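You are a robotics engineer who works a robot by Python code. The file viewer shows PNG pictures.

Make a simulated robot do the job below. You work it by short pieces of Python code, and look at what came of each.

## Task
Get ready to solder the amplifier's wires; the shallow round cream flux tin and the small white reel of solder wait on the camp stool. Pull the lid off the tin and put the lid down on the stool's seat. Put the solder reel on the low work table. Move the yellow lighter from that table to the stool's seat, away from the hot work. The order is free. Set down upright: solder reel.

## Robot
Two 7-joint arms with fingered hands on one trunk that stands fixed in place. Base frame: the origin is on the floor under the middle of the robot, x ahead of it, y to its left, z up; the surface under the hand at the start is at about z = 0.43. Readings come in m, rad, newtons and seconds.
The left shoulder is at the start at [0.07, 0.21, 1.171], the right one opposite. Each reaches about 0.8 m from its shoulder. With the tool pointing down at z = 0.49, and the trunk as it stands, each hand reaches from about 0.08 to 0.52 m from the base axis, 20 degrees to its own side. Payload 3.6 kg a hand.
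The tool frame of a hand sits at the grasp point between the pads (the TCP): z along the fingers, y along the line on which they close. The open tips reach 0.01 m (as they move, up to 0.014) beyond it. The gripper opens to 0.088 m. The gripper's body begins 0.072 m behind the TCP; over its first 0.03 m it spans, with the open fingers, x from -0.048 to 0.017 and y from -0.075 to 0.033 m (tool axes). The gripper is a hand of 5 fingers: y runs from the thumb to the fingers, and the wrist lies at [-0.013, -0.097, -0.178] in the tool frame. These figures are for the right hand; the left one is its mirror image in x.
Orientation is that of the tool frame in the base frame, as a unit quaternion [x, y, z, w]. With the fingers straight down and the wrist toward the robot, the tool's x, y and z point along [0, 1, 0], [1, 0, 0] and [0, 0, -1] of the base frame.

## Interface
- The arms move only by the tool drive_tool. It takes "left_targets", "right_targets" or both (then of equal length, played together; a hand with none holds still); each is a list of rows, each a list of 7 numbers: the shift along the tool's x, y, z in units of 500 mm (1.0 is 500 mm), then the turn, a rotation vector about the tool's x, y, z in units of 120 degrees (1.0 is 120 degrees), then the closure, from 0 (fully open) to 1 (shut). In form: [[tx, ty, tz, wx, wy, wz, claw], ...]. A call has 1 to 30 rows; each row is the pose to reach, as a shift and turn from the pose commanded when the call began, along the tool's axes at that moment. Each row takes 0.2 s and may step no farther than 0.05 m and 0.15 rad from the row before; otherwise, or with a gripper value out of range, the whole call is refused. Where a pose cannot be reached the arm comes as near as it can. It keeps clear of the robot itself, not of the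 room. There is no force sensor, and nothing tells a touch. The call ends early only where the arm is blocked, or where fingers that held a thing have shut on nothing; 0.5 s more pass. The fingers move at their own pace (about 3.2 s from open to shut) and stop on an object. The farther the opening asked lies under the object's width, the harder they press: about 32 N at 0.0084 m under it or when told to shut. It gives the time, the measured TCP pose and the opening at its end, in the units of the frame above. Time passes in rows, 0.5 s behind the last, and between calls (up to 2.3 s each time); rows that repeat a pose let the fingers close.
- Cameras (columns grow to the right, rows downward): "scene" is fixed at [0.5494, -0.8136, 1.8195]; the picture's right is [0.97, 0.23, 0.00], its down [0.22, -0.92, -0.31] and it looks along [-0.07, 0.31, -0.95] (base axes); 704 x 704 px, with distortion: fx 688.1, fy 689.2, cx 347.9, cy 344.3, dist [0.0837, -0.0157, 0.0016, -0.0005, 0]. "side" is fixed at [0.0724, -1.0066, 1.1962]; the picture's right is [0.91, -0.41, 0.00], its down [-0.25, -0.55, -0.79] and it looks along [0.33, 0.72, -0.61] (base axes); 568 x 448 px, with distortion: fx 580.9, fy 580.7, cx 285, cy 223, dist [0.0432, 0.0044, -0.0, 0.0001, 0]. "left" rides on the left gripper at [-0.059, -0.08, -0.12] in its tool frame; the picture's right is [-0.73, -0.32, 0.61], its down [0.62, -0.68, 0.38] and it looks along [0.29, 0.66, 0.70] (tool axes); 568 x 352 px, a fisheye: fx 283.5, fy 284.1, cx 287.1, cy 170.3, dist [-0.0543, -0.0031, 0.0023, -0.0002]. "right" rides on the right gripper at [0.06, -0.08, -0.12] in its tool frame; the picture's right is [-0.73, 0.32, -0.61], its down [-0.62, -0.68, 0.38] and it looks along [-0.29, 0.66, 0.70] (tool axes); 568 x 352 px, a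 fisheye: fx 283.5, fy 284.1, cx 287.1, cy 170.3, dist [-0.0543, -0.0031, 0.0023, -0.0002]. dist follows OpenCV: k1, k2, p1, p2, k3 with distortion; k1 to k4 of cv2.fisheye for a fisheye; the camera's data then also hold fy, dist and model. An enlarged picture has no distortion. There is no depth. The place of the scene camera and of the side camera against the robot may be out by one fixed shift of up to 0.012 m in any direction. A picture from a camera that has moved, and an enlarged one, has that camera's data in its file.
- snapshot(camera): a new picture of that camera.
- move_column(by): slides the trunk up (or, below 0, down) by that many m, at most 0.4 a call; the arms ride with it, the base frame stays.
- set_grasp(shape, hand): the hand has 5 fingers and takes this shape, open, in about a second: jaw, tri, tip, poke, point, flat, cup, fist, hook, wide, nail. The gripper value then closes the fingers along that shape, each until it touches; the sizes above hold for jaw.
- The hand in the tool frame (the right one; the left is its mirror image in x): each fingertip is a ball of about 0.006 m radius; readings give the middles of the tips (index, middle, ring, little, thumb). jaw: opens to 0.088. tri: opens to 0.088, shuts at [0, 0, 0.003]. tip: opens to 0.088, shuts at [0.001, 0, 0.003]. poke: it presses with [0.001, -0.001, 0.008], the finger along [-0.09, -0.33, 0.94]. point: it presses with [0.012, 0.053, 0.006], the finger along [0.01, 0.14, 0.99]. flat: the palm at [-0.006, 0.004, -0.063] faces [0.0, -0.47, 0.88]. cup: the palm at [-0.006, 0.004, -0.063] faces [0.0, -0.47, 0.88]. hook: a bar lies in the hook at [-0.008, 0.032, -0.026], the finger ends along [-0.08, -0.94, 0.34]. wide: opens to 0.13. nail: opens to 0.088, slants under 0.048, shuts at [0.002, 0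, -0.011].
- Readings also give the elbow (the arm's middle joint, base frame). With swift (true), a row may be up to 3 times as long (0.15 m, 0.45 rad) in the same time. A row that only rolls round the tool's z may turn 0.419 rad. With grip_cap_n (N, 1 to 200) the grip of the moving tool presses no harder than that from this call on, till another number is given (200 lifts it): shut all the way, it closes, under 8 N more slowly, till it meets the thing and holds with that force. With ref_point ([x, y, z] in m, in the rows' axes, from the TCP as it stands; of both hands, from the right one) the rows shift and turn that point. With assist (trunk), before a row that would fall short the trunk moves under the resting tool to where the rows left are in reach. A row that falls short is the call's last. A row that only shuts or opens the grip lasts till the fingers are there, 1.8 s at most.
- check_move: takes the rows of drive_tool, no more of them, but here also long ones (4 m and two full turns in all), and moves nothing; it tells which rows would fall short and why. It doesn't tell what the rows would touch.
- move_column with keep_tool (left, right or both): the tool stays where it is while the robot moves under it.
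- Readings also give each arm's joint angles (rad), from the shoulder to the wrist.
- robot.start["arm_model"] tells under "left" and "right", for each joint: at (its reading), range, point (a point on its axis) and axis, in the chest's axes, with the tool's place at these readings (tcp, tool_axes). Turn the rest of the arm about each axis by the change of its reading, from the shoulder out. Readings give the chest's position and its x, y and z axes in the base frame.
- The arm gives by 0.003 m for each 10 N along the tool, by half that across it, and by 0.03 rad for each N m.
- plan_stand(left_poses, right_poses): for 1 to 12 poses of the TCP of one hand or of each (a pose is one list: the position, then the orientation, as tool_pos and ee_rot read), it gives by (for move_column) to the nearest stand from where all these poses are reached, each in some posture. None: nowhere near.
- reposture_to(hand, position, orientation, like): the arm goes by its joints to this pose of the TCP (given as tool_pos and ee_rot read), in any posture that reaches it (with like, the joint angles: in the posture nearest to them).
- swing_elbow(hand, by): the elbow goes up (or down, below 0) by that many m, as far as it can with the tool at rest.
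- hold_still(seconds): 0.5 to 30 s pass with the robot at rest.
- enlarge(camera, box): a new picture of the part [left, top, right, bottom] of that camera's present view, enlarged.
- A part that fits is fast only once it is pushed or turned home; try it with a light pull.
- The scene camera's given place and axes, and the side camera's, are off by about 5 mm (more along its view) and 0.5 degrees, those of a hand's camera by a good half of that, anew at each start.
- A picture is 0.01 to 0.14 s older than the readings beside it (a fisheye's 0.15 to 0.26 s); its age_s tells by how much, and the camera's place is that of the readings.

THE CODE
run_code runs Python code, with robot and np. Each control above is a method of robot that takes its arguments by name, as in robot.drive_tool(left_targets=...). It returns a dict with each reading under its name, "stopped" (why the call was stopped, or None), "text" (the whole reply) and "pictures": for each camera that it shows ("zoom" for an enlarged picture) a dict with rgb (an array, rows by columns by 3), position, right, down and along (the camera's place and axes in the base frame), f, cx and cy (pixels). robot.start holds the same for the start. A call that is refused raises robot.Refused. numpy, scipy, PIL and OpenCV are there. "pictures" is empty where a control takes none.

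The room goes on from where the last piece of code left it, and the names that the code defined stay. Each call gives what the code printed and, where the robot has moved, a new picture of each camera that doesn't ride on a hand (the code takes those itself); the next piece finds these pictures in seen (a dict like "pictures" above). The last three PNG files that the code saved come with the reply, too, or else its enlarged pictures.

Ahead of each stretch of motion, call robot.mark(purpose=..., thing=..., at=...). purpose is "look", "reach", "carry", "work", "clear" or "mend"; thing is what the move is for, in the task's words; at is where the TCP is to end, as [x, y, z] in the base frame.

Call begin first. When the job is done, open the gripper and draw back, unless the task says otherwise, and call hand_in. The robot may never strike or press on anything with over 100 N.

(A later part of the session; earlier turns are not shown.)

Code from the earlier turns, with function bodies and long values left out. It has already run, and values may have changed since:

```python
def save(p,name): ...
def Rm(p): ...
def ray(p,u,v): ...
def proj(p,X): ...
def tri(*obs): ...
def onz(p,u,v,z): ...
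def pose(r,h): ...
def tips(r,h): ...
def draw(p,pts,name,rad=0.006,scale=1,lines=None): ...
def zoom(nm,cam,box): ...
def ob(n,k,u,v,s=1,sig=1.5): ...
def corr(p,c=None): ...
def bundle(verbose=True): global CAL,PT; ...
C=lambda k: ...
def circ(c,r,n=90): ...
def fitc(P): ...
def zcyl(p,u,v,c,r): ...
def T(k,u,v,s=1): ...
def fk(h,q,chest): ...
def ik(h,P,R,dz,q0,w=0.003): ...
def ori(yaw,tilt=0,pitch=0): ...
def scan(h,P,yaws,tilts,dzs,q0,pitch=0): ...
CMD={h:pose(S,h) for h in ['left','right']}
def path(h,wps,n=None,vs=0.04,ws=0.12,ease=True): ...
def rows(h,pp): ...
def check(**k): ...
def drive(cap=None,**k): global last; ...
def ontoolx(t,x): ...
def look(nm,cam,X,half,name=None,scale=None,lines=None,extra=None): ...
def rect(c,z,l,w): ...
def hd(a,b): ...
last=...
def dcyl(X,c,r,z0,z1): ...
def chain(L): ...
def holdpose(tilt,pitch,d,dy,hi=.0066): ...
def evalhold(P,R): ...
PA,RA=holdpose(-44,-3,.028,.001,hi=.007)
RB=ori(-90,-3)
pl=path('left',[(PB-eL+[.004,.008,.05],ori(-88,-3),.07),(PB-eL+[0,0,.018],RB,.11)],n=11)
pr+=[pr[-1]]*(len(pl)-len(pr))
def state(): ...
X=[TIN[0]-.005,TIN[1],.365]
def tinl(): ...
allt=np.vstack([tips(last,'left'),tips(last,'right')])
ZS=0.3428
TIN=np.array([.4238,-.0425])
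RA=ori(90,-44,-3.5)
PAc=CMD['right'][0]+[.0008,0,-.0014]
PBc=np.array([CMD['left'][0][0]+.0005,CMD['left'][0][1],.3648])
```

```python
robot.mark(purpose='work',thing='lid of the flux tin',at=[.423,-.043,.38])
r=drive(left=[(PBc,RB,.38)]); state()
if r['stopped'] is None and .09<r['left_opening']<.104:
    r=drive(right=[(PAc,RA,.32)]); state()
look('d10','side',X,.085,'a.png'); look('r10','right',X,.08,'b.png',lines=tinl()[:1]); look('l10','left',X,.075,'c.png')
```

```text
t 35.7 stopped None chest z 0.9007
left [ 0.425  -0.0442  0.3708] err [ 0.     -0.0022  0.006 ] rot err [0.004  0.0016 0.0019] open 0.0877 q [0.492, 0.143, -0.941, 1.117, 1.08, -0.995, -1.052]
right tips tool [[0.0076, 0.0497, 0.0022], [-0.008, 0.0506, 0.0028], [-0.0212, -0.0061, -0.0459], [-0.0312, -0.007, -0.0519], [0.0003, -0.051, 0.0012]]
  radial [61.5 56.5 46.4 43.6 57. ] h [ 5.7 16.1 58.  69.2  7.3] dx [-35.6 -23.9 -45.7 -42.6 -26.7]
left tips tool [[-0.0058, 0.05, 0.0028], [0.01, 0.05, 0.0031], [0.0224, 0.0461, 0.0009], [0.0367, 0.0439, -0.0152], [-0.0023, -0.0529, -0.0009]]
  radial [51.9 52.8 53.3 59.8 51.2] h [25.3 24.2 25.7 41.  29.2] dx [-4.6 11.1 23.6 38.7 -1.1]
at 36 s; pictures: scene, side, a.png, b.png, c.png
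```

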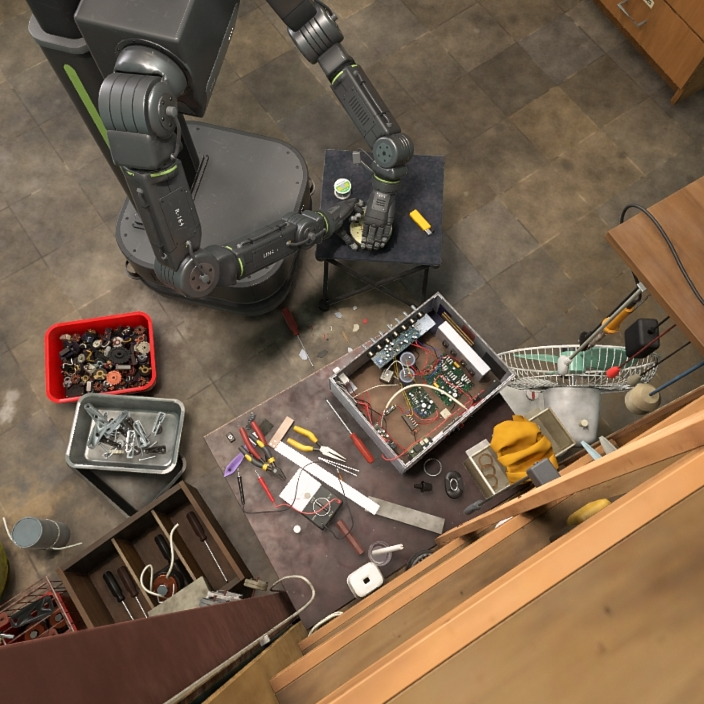

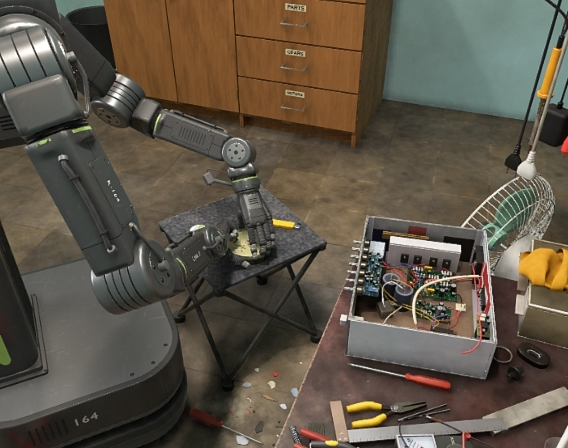

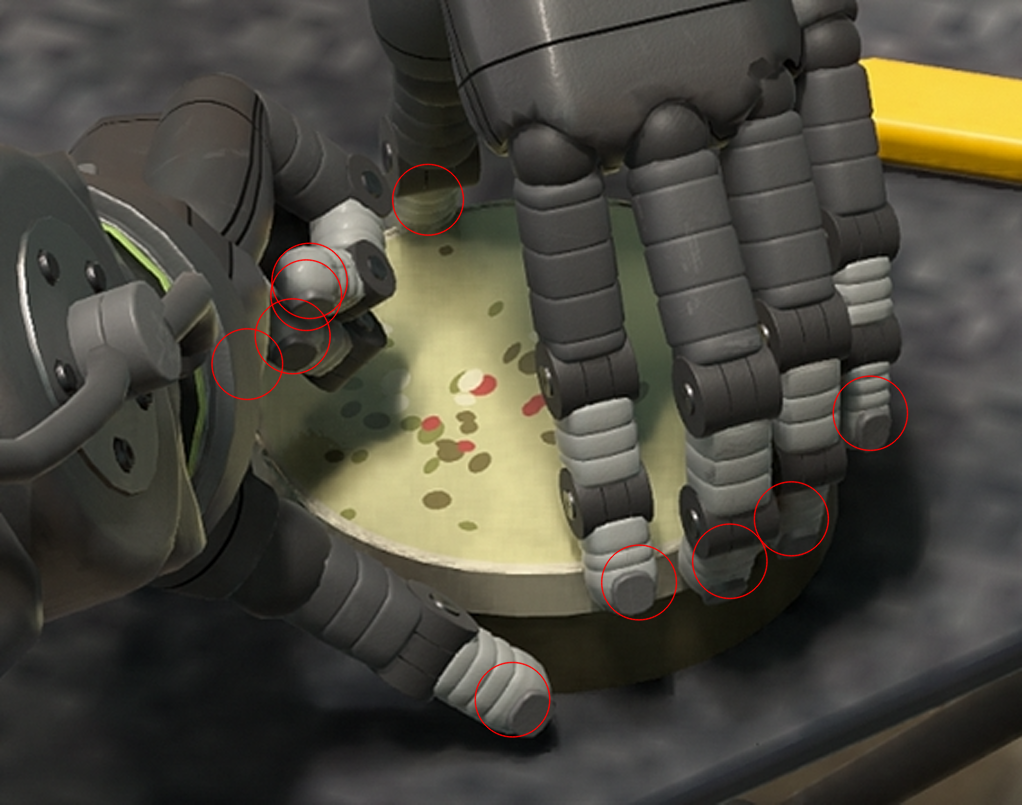

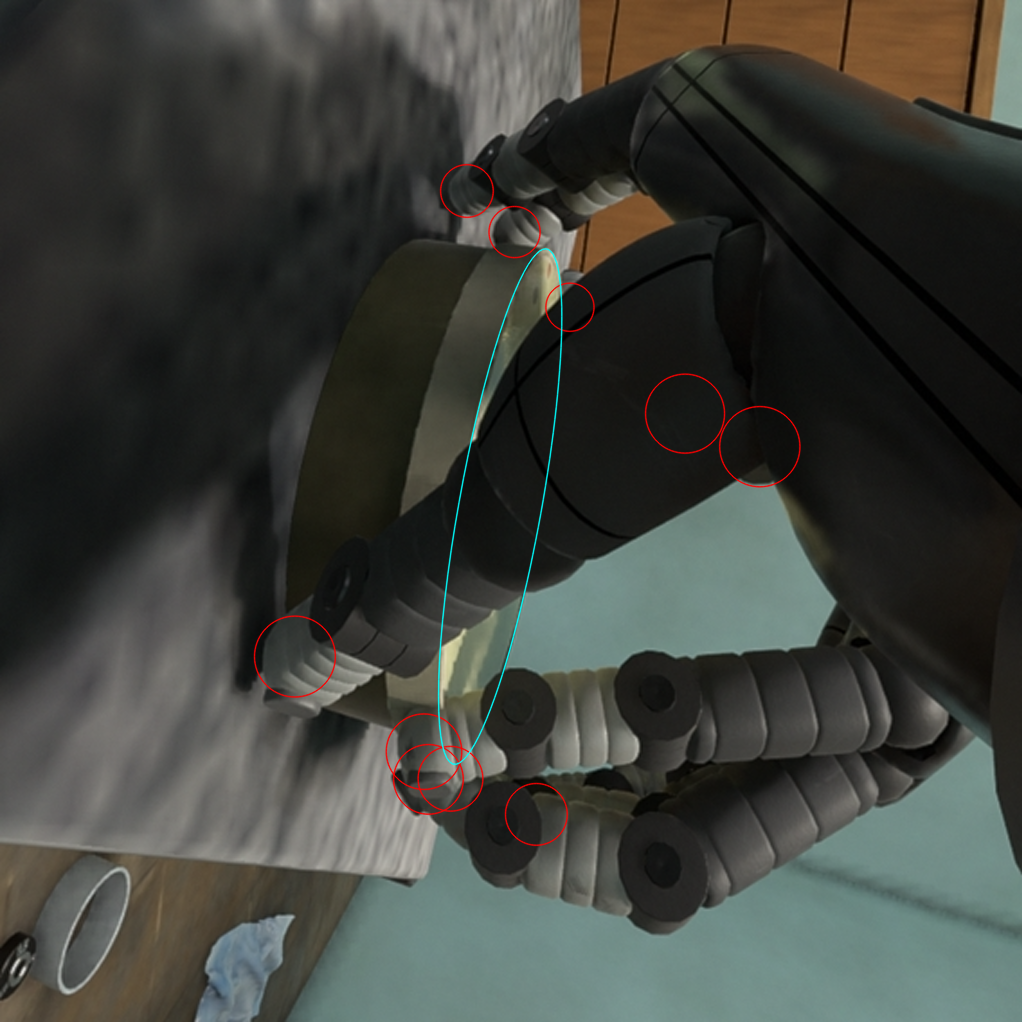

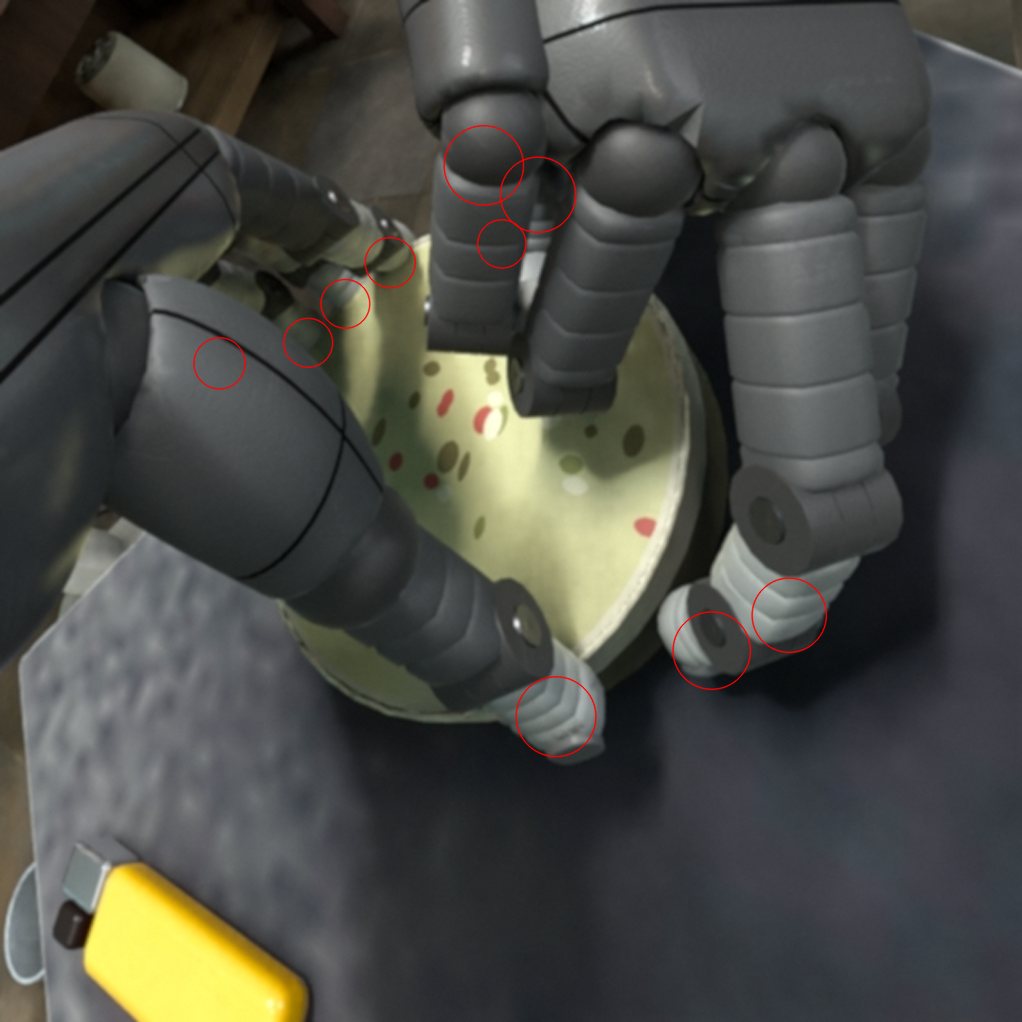

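```python
tl=tips(last,'left')
look('a','side',tl[1],.035,'a.png',lines=tinl()[:2]); look('b','right',tl[0],.03,'b.png',lines=tinl()[:2]); look('c','scene',[*TIN,.37],.065,'c.png',lines=tinl()[:1])
```

```text
at 36 s; pictures: a.png, b.png, c.png
```

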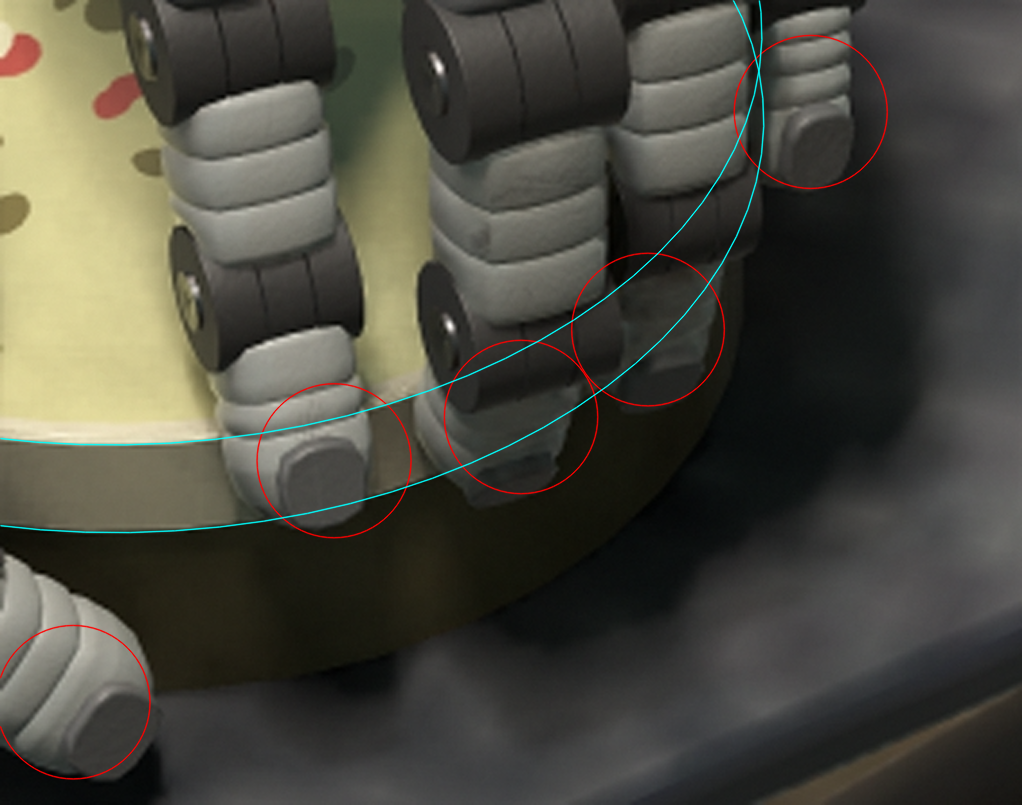

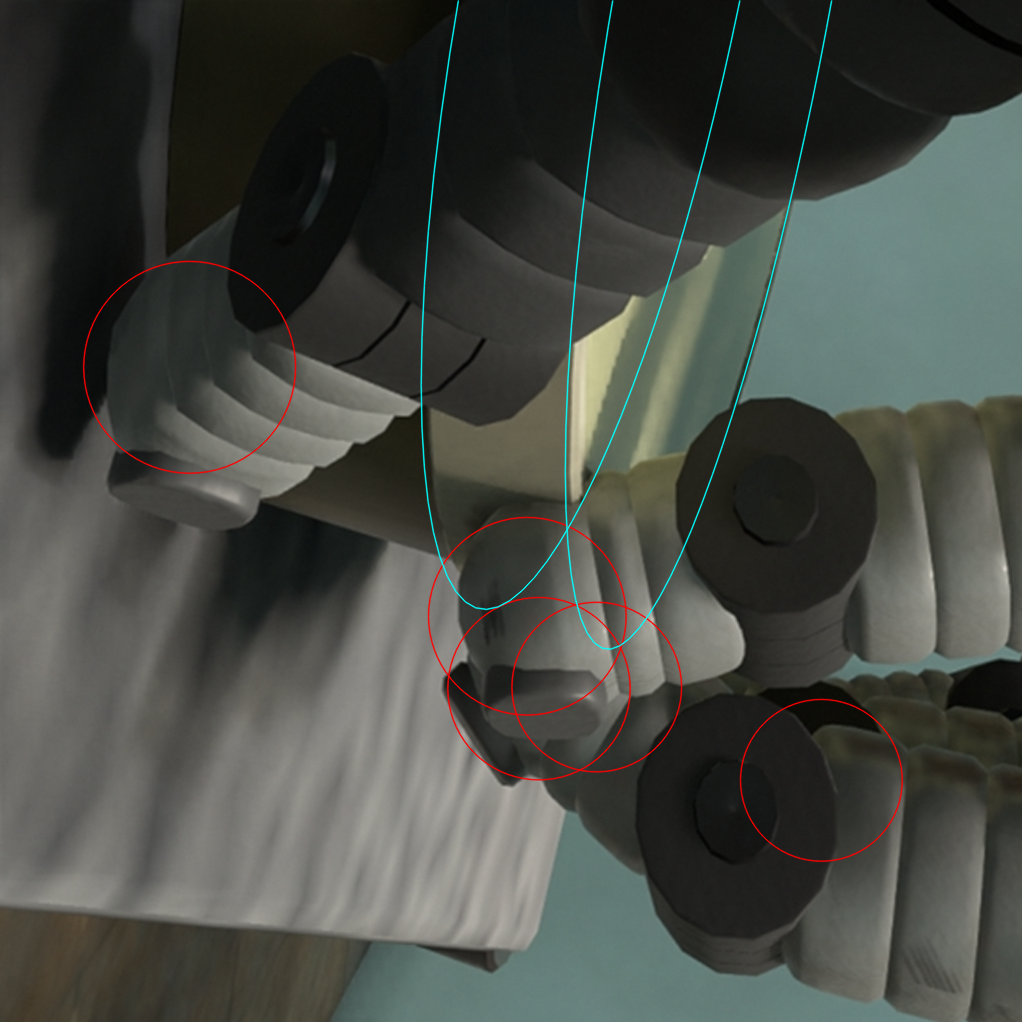

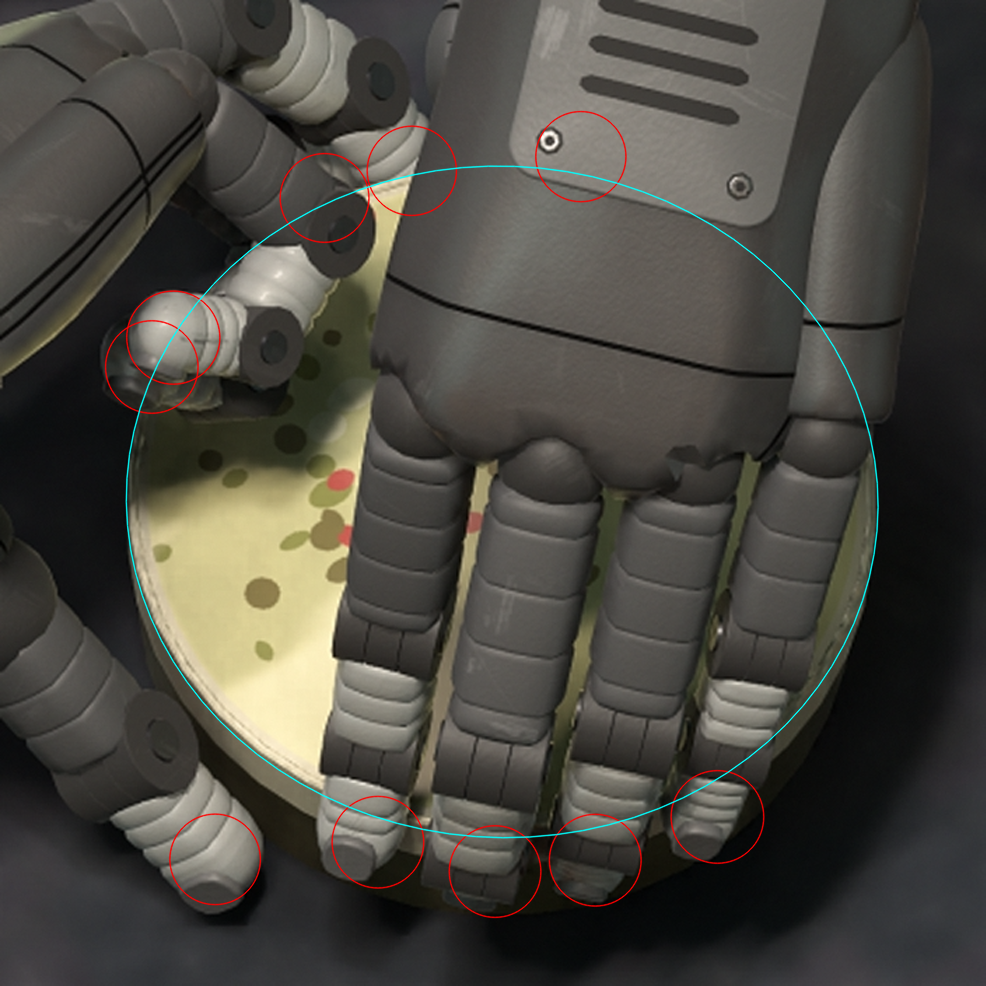

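```python
look('a','side',tl[4],.03,'a.png',lines=tinl()[:1]); look('b','left',tl[4],.025,'b.png',lines=tinl()[:1]); look('c','left',tl[0],.03,'c.png',lines=tinl()[:1]); print(last['text'])
```

```text
clock: 35.7
left_tool_pos: [0.425, -0.0442, 0.3708]
left_ee_rot: [1.0, 0.001, -0.027, -0.002]
left_opening: 0.0877
left_shape: wide
left_fingertips: [[-0.0058, 0.05, 0.0028], [0.01, 0.05, 0.0031], [0.0224, 0.0461, 0.0009], [0.0367, 0.0439, -0.0152], [-0.0023, -0.0529, -0.0009]]
left_joint angles: [0.492, 0.143, -0.941, 1.117, 1.08, -0.995, -1.052]
left_elbow: [0.2318, 0.2334, 0.6359]
right_tool_pos: [0.3943, -0.042, 0.3533]
right_ee_rot: [-0.012, 0.927, 0.027, 0.373]
right_opening: 0.086
right_shape: tri
right_fingertips: [[0.0076, 0.0497, 0.0022], [-0.008, 0.0506, 0.0028], [-0.0212, -0.0061, -0.0459], [-0.0312, -0.007, -0.0519], [0.0003, -0.051, 0.0012]]
right_joint angles: [0.18, 0.56, -1.129, 1.538, -0.005, -0.162, -0.494]
right_elbow: [0.1304, -0.3495, 0.6344]
left joints allow a turn about the tool's z of: [0.698, -1.396]
trunk travel left (down, up): [-0.436, 0.504]
chest position: [0.0004, -0.0011, 0.9007]
chest axes: [[1.0, -0.0001, -0.0007], [0.0001, 1.0, 0.0005], [0.0007, -0.0005, 1.0]]
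at 36 s; pictures: a.png, b.png, c.png
```

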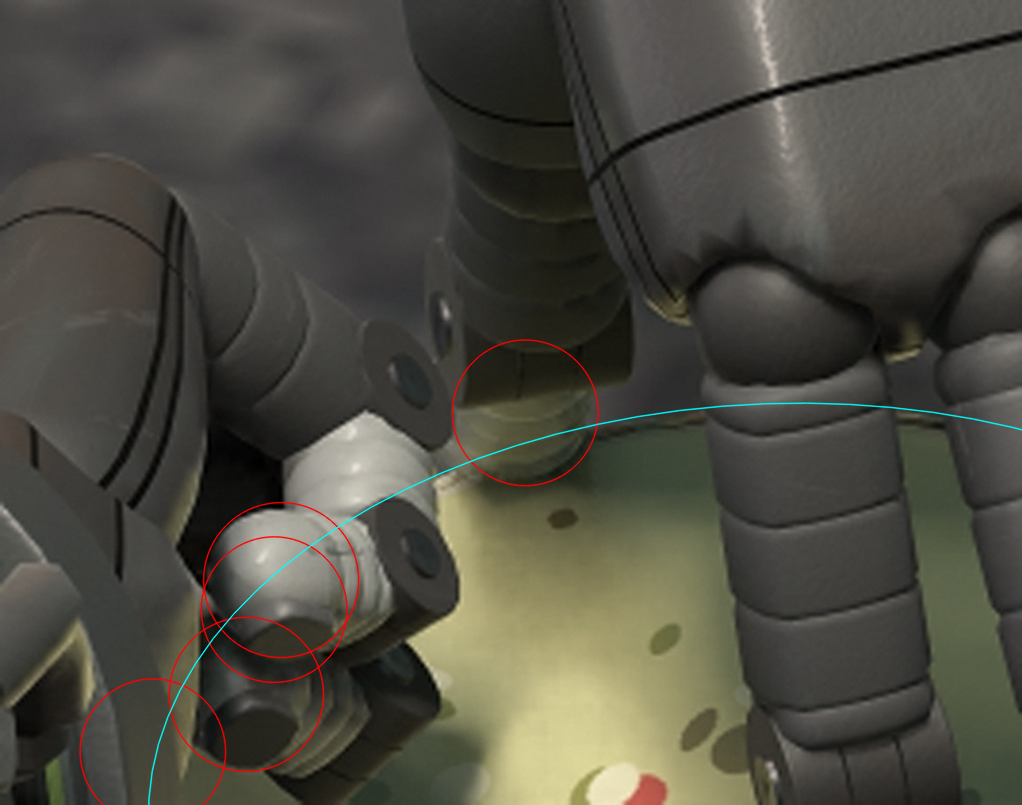

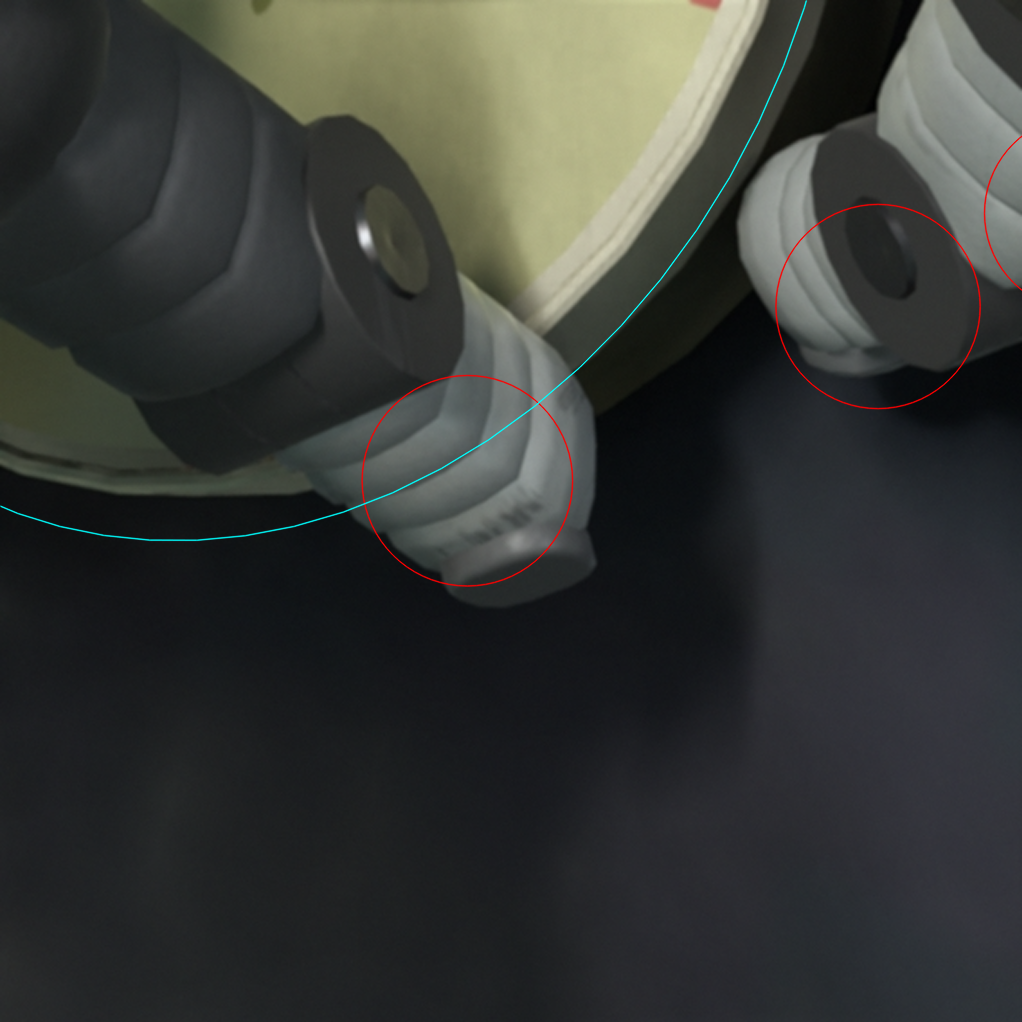

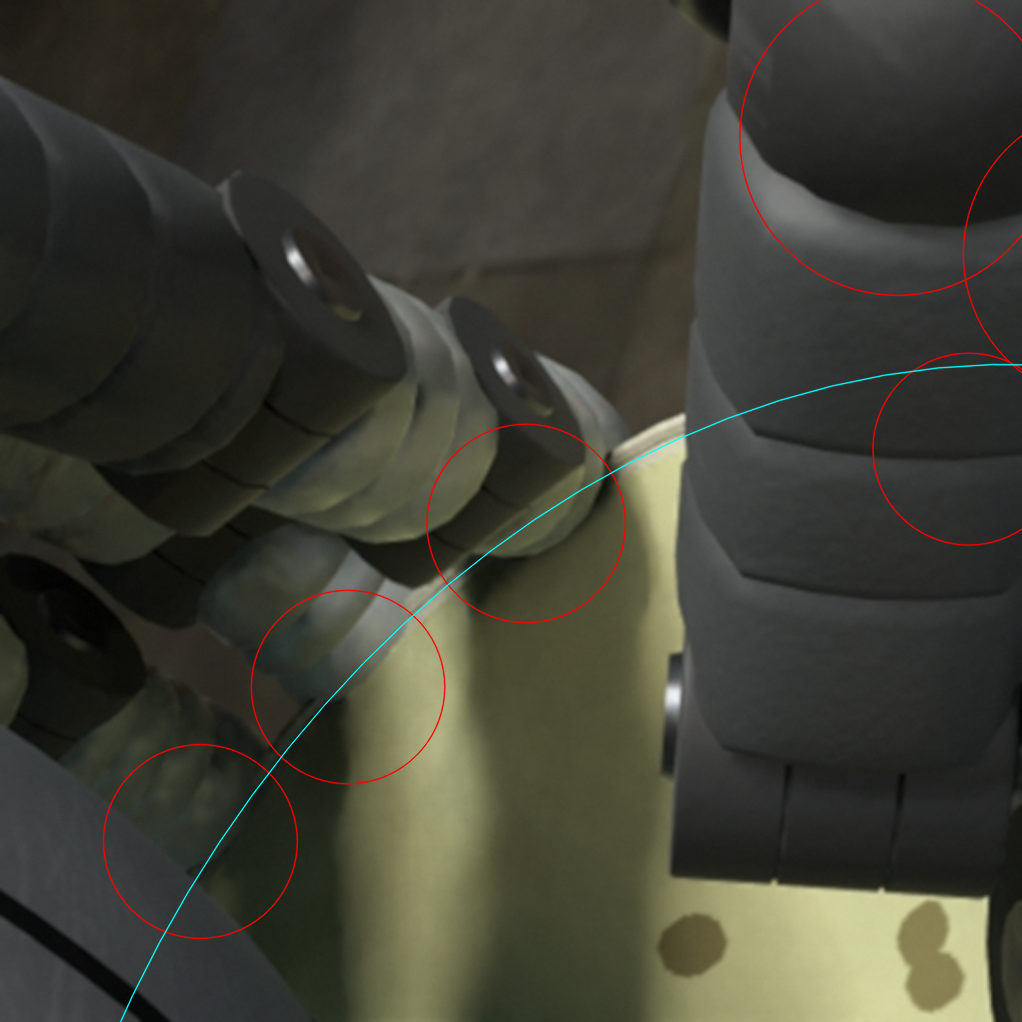

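```python
TIN=np.array([.4238,-.043])
robot.mark(purpose='mend',thing='lid of the flux tin',at=[.424,-.043,.364])
RB2=ori(-90,-3,-1); PB2=PBc+[0,-.001,-.0025]
r=drive(left=[(PBc,RB,.17),(PB2,RB2,.17)]); state()
r=drive(cap=15,left=[(PB2,RB2,.36)]); state()
look('d11','side',X,.085,'a.png'); look('r11','right',X,.08,'b.png'); look('l11','left',X,.075,'c.png')
```

```text
t 37.8 stopped None chest z 0.8996
left [ 0.4238 -0.0432  0.3638] err [-0.0012 -0.0002  0.0015] rot err [ 0.0035 -0.0023  0.0035] open 0.1083 q [0.483, 0.14, -0.934, 1.093, 1.101, -0.974, -1.094]
right tips tool [[0.0076, 0.0497, 0.0022], [-0.008, 0.0506, 0.0028], [-0.0212, -0.0061, -0.0459], [-0.0312, -0.007, -0.0519], [0.0003, -0.051, 0.0012]]
  radial [61.8 56.9 46.1 43.3 56.5] h [ 5.6 16.  57.9 69.1  7.2] dx [-35.4 -23.7 -45.5 -42.4 -26.5]
left tips tool [[-0.0056, 0.0602, -0.0042], [0.0096, 0.0596, -0.0034], [0.024, 0.0601, -0.0038], [0.0362, 0.0552, -0.0219], [-0.0002, -0.0597, -0.0037]]
  radial [60.6 60.5 64.9 66.5 59.5] h [26.3 24.7 24.4 41.8 23.9] dx [-5.1 10.  24.4 37.5 -0.3]
t 39.0 stopped None chest z 0.8996
left [ 0.4242 -0.0431  0.3646] err [-0.0008 -0.0001  0.0023] rot err [ 0.0035 -0.0023  0.0035] open 0.0968 q [0.483, 0.14, -0.934, 1.093, 1.101, -0.974, -1.093]
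right tips tool [[0.0076, 0.0497, 0.0022], [-0.008, 0.0506, 0.0028], [-0.0212, -0.0061, -0.0459], [-0.0312, -0.007, -0.0519], [0.0003, -0.051, 0.0012]]
  radial [61.9 56.9 46.2 43.4 56.5] h [ 5.6 16.  57.9 69.1  7.2] dx [-35.5 -23.8 -45.6 -42.5 -26.6]
left tips tool [[-0.0049, 0.0555, -0.0006], [0.0101, 0.055, -0.0003], [0.0229, 0.052, -0.0009], [0.0357, 0.048, -0.0169], [0.0002, -0.051, -0.0001]]
  radial [55.8 56.1 57.1 60.5 50.9] h [23.4 22.4 22.3 37.6 21.2] dx [-4.2 10.7 23.5 37.1  0.4]
at 39 s; pictures: scene, side, a.png, b.png, c.png
```

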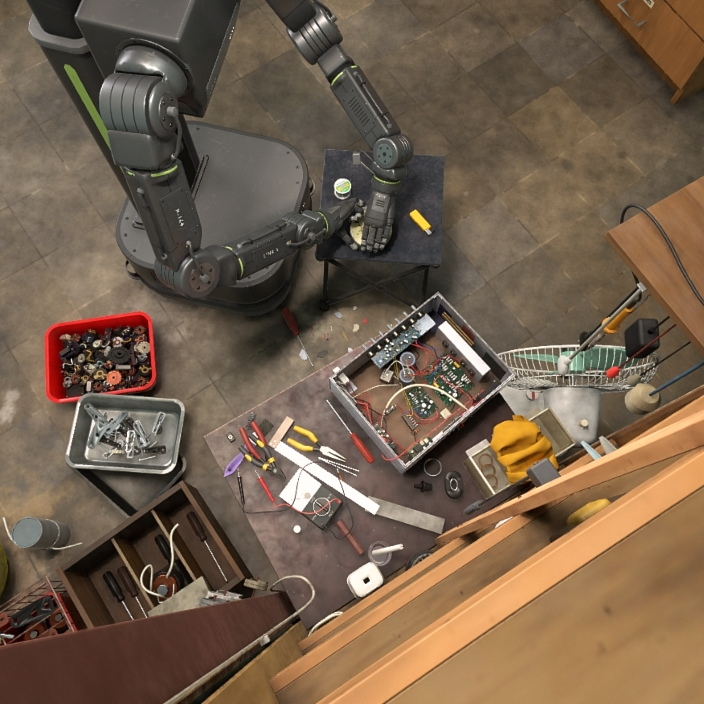

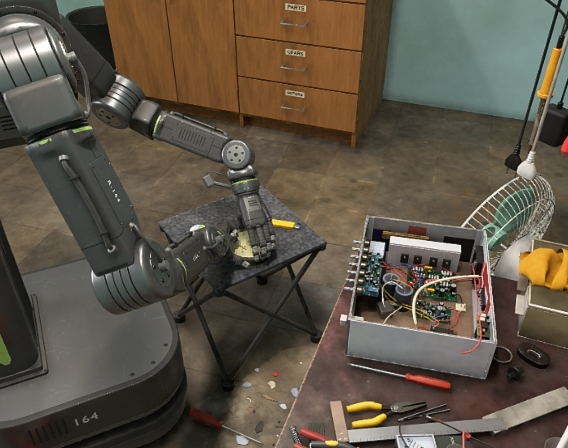

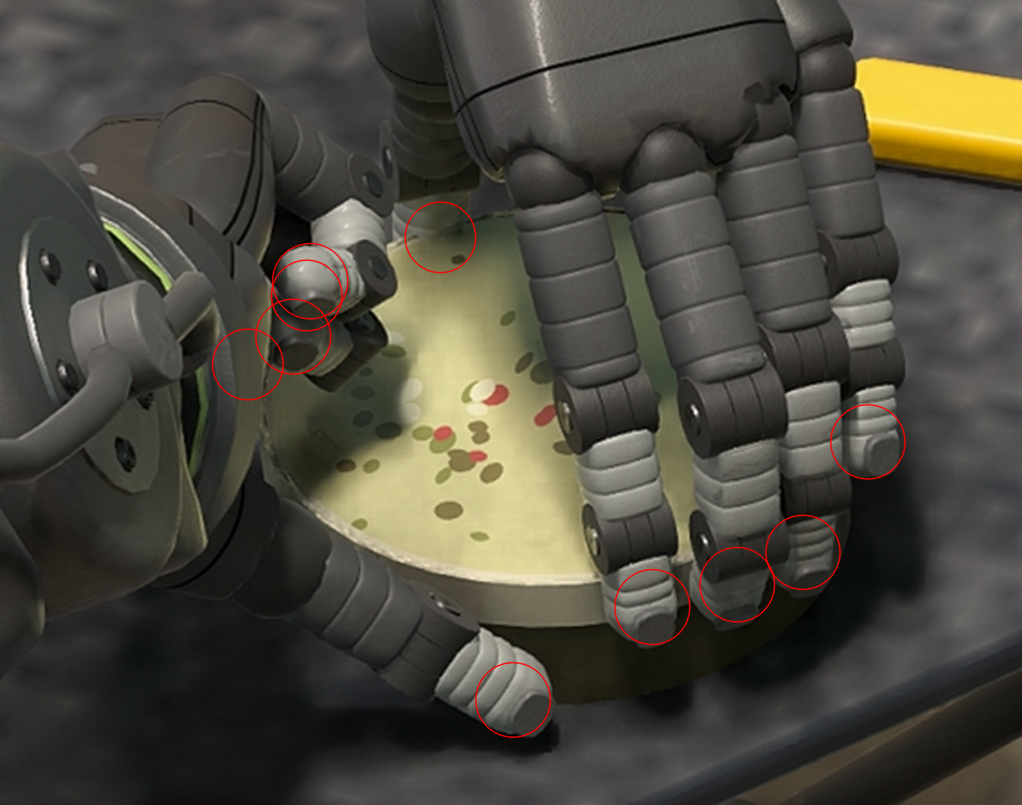

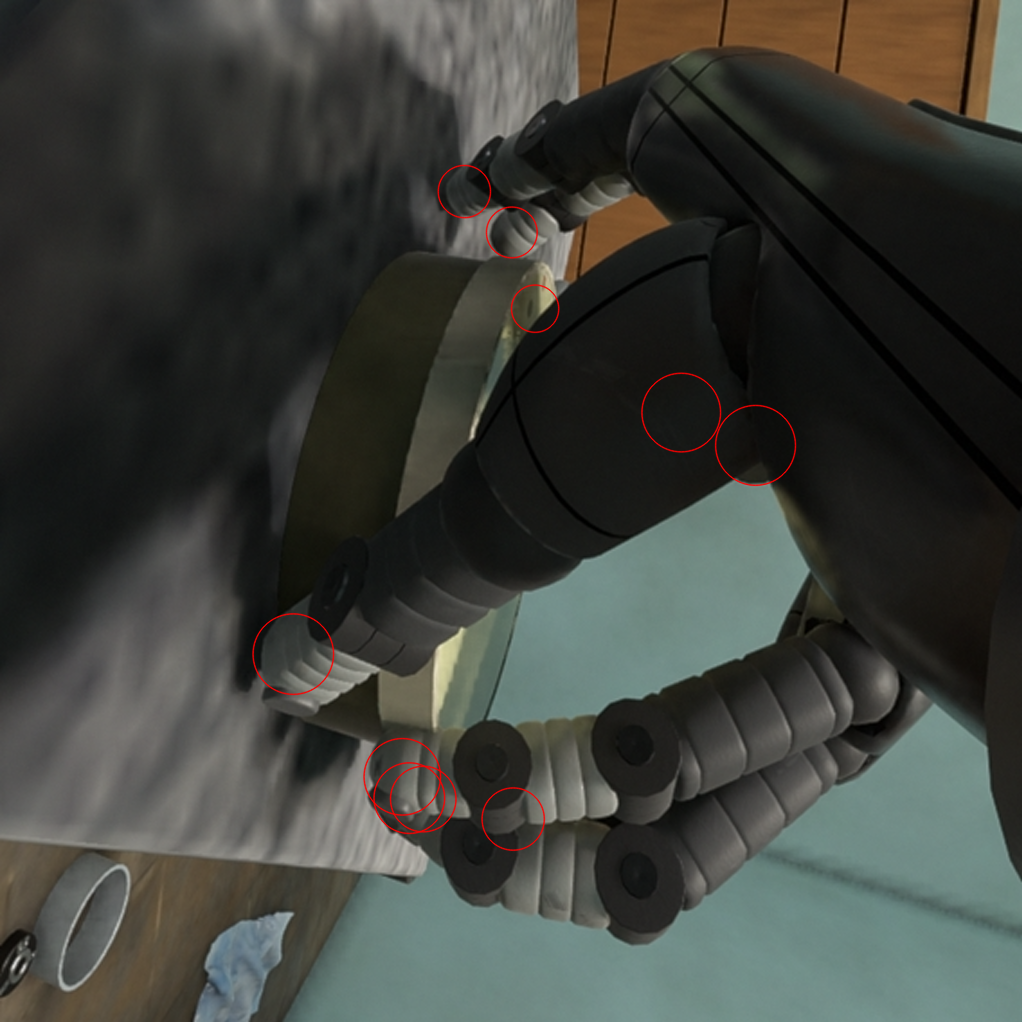

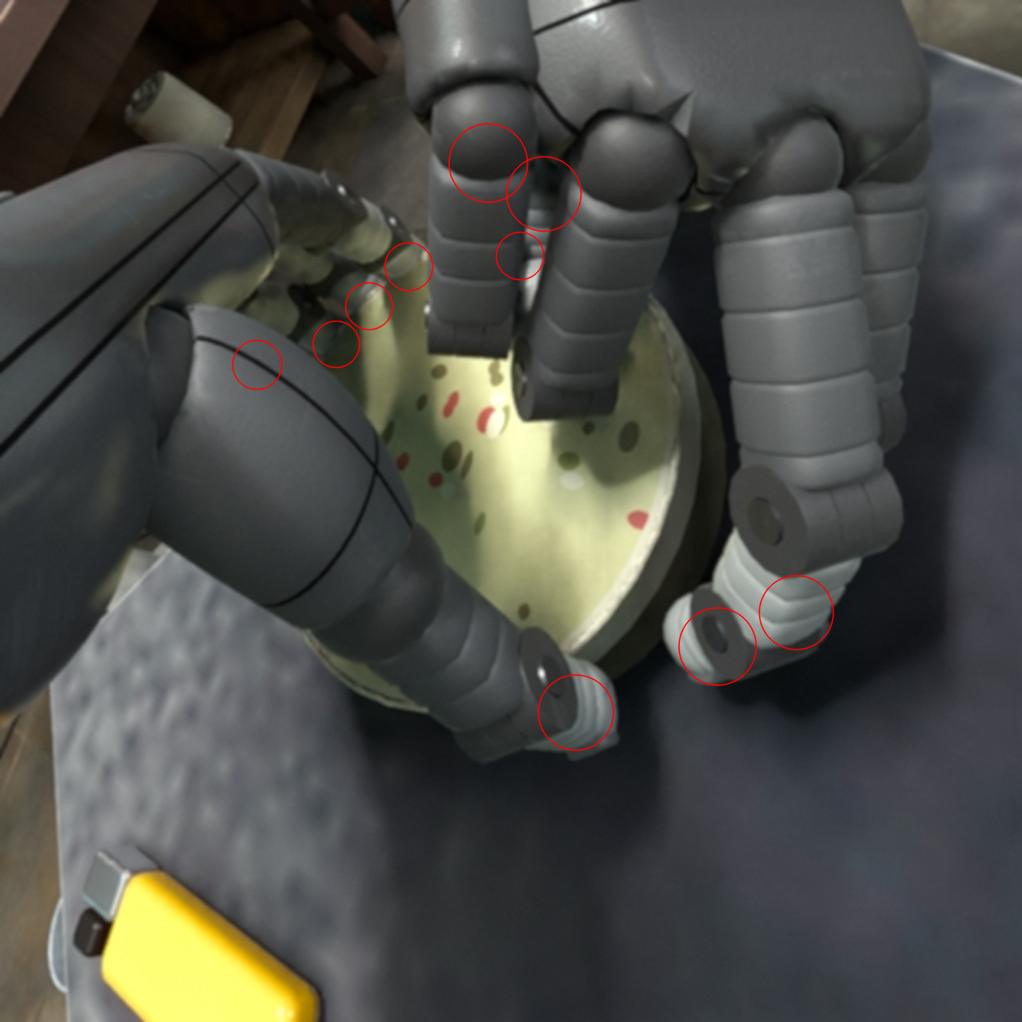

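```python
a=onz(*T('d9',437,502,1.8),.3703); b=onz(*T('d11',448,510,1.8),.3703); print(b-a)
TIN=np.array([.4238,-.0425])+(b-a)[:2]
robot.mark(purpose='work',thing='flux tin',at=[.396,-.045,.353])
PA2=PAc+[.0015,-.0028,.0004]
r=drive(cap=16,right=[(PA2,RA,0.),(PA2,RA,.32)]); state()
look('d12','side',X,.085,'a.png'); look('r12','right',X,.08,'b.png'); look('l12','left',X,.075,'c.png')
```

```text
[ 0.0009 -0.0026  0.    ]
t 40.6 stopped None chest z 0.8996
right [ 0.3942 -0.0444  0.3542] err [-0.0027  0.0004 -0.0008] rot err [-0.0022  0.0054 -0.0017] open 0.0675 q [0.18, 0.569, -1.131, 1.546, -0.002, -0.162, -0.492]
right tips tool [[0.0075, 0.0327, 0.004], [-0.0072, 0.0405, 0.0029], [-0.0211, -0.0055, -0.0508], [-0.0301, -0.0072, -0.0557], [0.0023, -0.0386, 0.0039]]
  radial [48.1 48.3 50.6 47.8 46.8] h [ 4.7 16.  62.4 72.1  5.4] dx [-34.5 -24.9 -50.  -46.8 -27.9]
left tips tool [[-0.0049, 0.0539, 0.0004], [0.0101, 0.055, -0.0003], [0.0231, 0.0517, -0.0003], [0.036, 0.0484, -0.0165], [0.0013, -0.052, -0.0006]]
  radial [51.4 53.5 54.7 59.3 54.7] h [21.3 21.3 20.6 36.1 21.1] dx [-3.8 11.2 24.2 37.9  2.2]
at 41 s; pictures: scene, side, a.png, b.png, c.png
```

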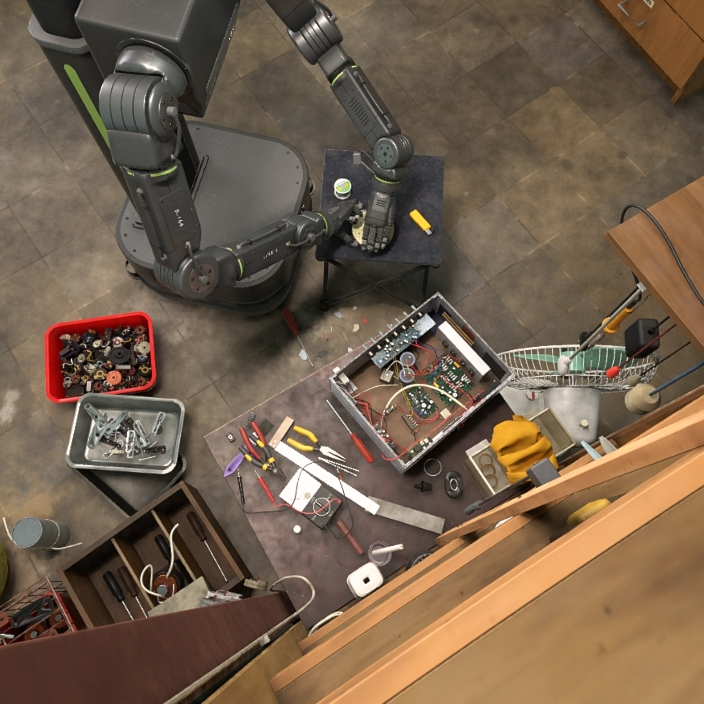

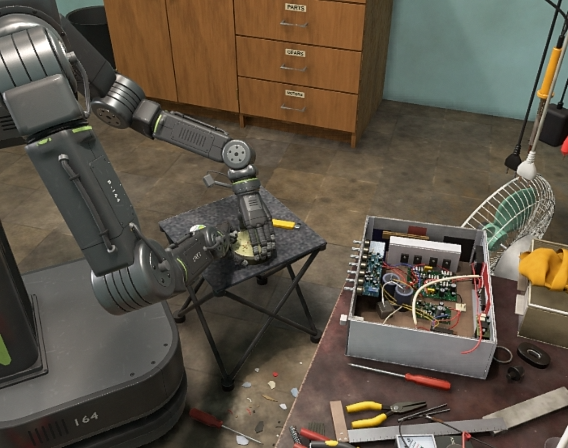

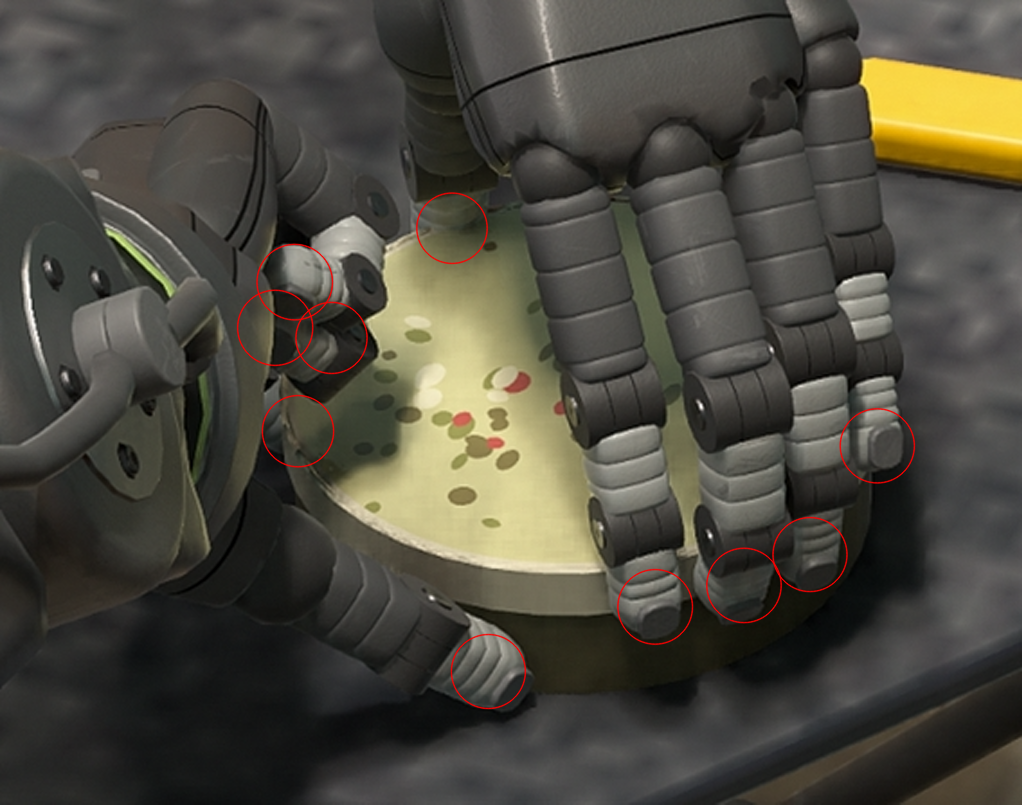

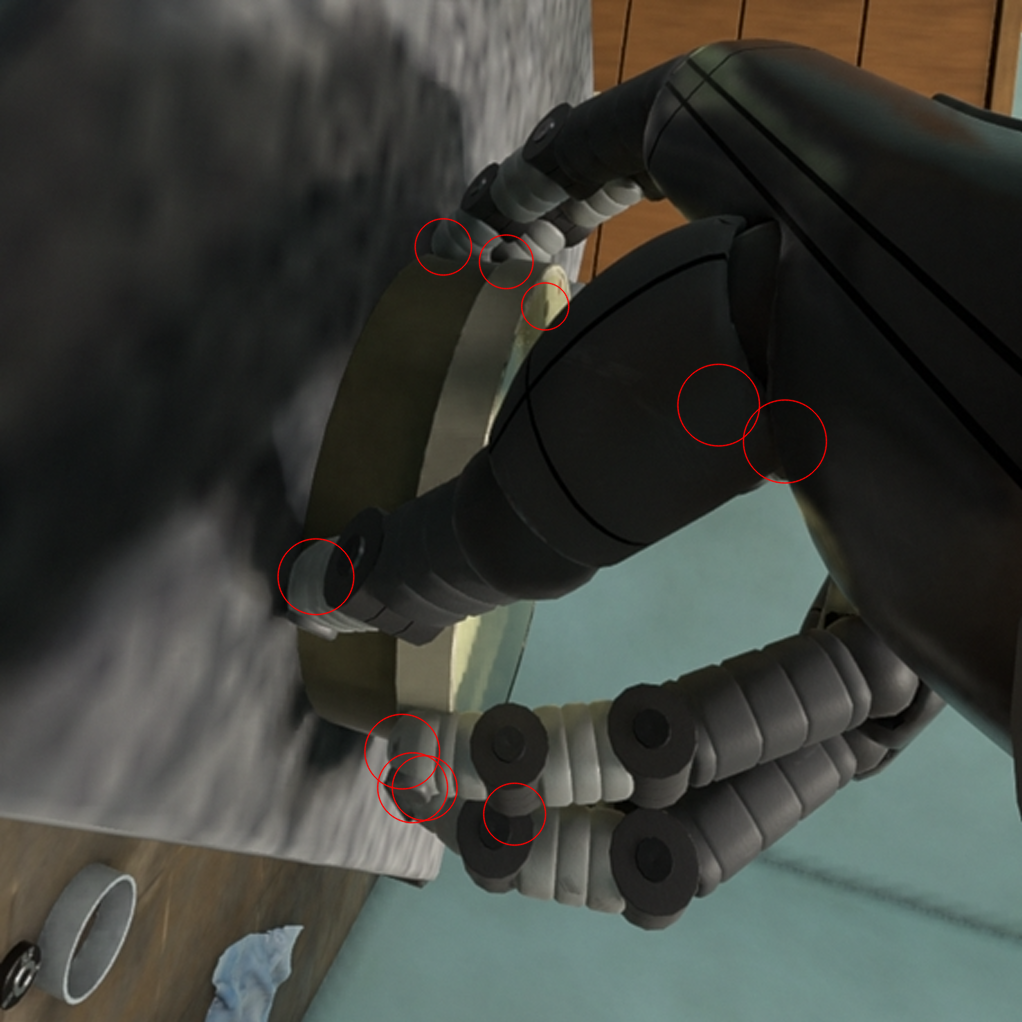

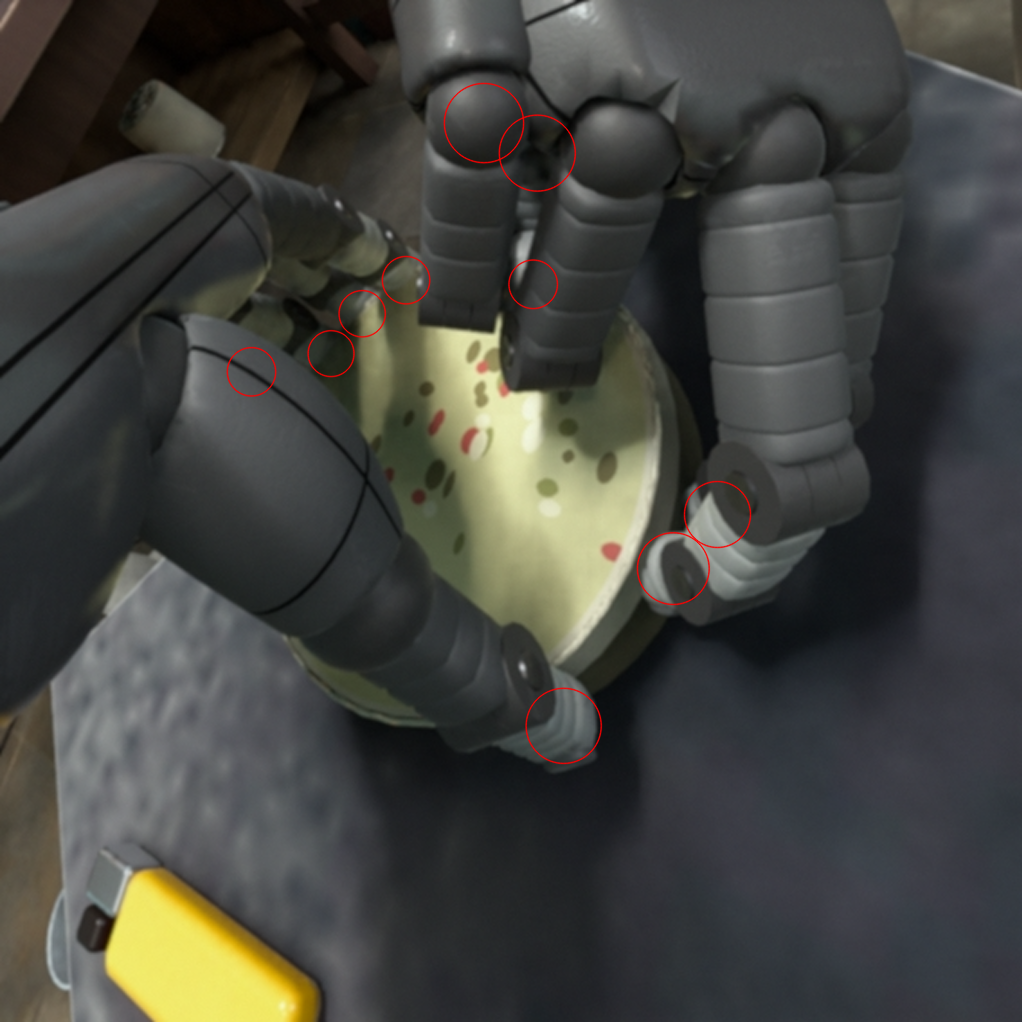

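```python
a=onz(*T('d9',483,386,1.8),.3703); b=onz(*T('d12',517,382,1.8),.3703); print(b-a); TIN=np.array([.4238,-.0425])+(b-a)[:2]
robot.mark(purpose='work',thing='lid of the flux tin',at=[.425,-.043,.376])
PB3=PB2+[0,0,.012]
r=drive(left=path('left',[(PB3,RB2,.36)],n=6,ease=False)); state(); print(r['right_tool_pos'],r['right_opening'])
look('d13','side',X,.085,'a.png'); look('r13','right',X,.08,'b.png'); look('l13','left',X,.075,'c.png')
```

```text
[ 0.0055 -0.0014 -0.    ]
t 43.0 stopped stopped in row 6 (right hand): the held thing left the tool; the commanded pose is now the measured one chest z 0.8995
left [ 0.4253 -0.0432  0.378 ] err [ 0.0003 -0.0002  0.0037] rot err [ 0.0074 -0.0024 -0.0006] open 0.0777 q [0.49, 0.155, -0.934, 1.152, 1.086, -1.005, -1.042]
clock: 43.0
left_tool_pos: [0.4253, -0.0432, 0.378]
left_ee_rot: [1.0, 0.0, -0.025, 0.005]
left_opening: 0.0777
left_shape: wide
left_fingertips: [[-0.0043, 0.0402, 0.0042], [0.0086, 0.0449, 0.003], [0.0226, 0.05, 0.0006], [0.0359, 0.0403, -0.0116], [-0.0011, -0.0413, 0.0046]]
left_joint angles: [0.49, 0.155, -0.934, 1.152, 1.086, -1.005, -1.042]
left_elbow: [0.2324, 0.2352, 0.6349]
right_tool_pos: [0.3952, -0.0453, 0.3541]
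right_ee_rot: [-0.013, 0.927, 0.029, 0.373]
right_opening: 0.0602
right_shape: tri
right_fingertips: [[0.0073, 0.0375, 0.0037], [-0.0072, 0.0359, 0.0033], [-0.0203, -0.006, -0.0471], [-0.0294, -0.0066, -0.0517], [0.0, -0.0371, 0.0017]]
right_joint angles: [0.187, 0.569, -1.133, 1.541, 0.0, -0.159, -0.492]
right_elbow: [0.1322, -0.3513, 0.6333]
left joints allow a turn about the tool's z of: [0.873, -1.396]
trunk travel left (down, up): [-0.437, 0.503]
chest position: [0.0013, -0.0012, 0.8995]
chest axes: [[1.0, -0.0001, -0.0016], [0.0001, 1.0, 0.0005], [0.0016, -0.0005, 1.0]]
stopped in row 6 (right hand): the held thing left the tool; the commanded pose is now the measured one
right tips tool [[0.0073, 0.0375, 0.0037], [-0.0072, 0.0359, 0.0033], [-0.0203, -0.006, -0.0471], [-0.0294, -0.0066, -0.0517], [0.0, -0.0371, 0.0017]]
  radial [52.9 44.7 52.7 49.6 49.4] h [ 5.2 15.5 59.  68.6  8.4] dx [-38.5 -28.3 -51.7 -48.3 -31.2]
left tips tool [[-0.0043, 0.0402, 0.0042], [0.0086, 0.0449, 0.003], [0.0226, 0.05, 0.0006], [0.0359, 0.0403, -0.0116], [-0.0011, -0.0413, 0.0046]]
  radial [40.5 44.5 52.7 51.1 42.3] h [31.6 32.2 34.  45.4 30.2] dx [-8.5  4.5 18.6 32.5 -5.3]
[0.3952, -0.0453, 0.3541] 0.0602
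at 43 s; pictures: scene, side, a.png, b.png, c.png
```

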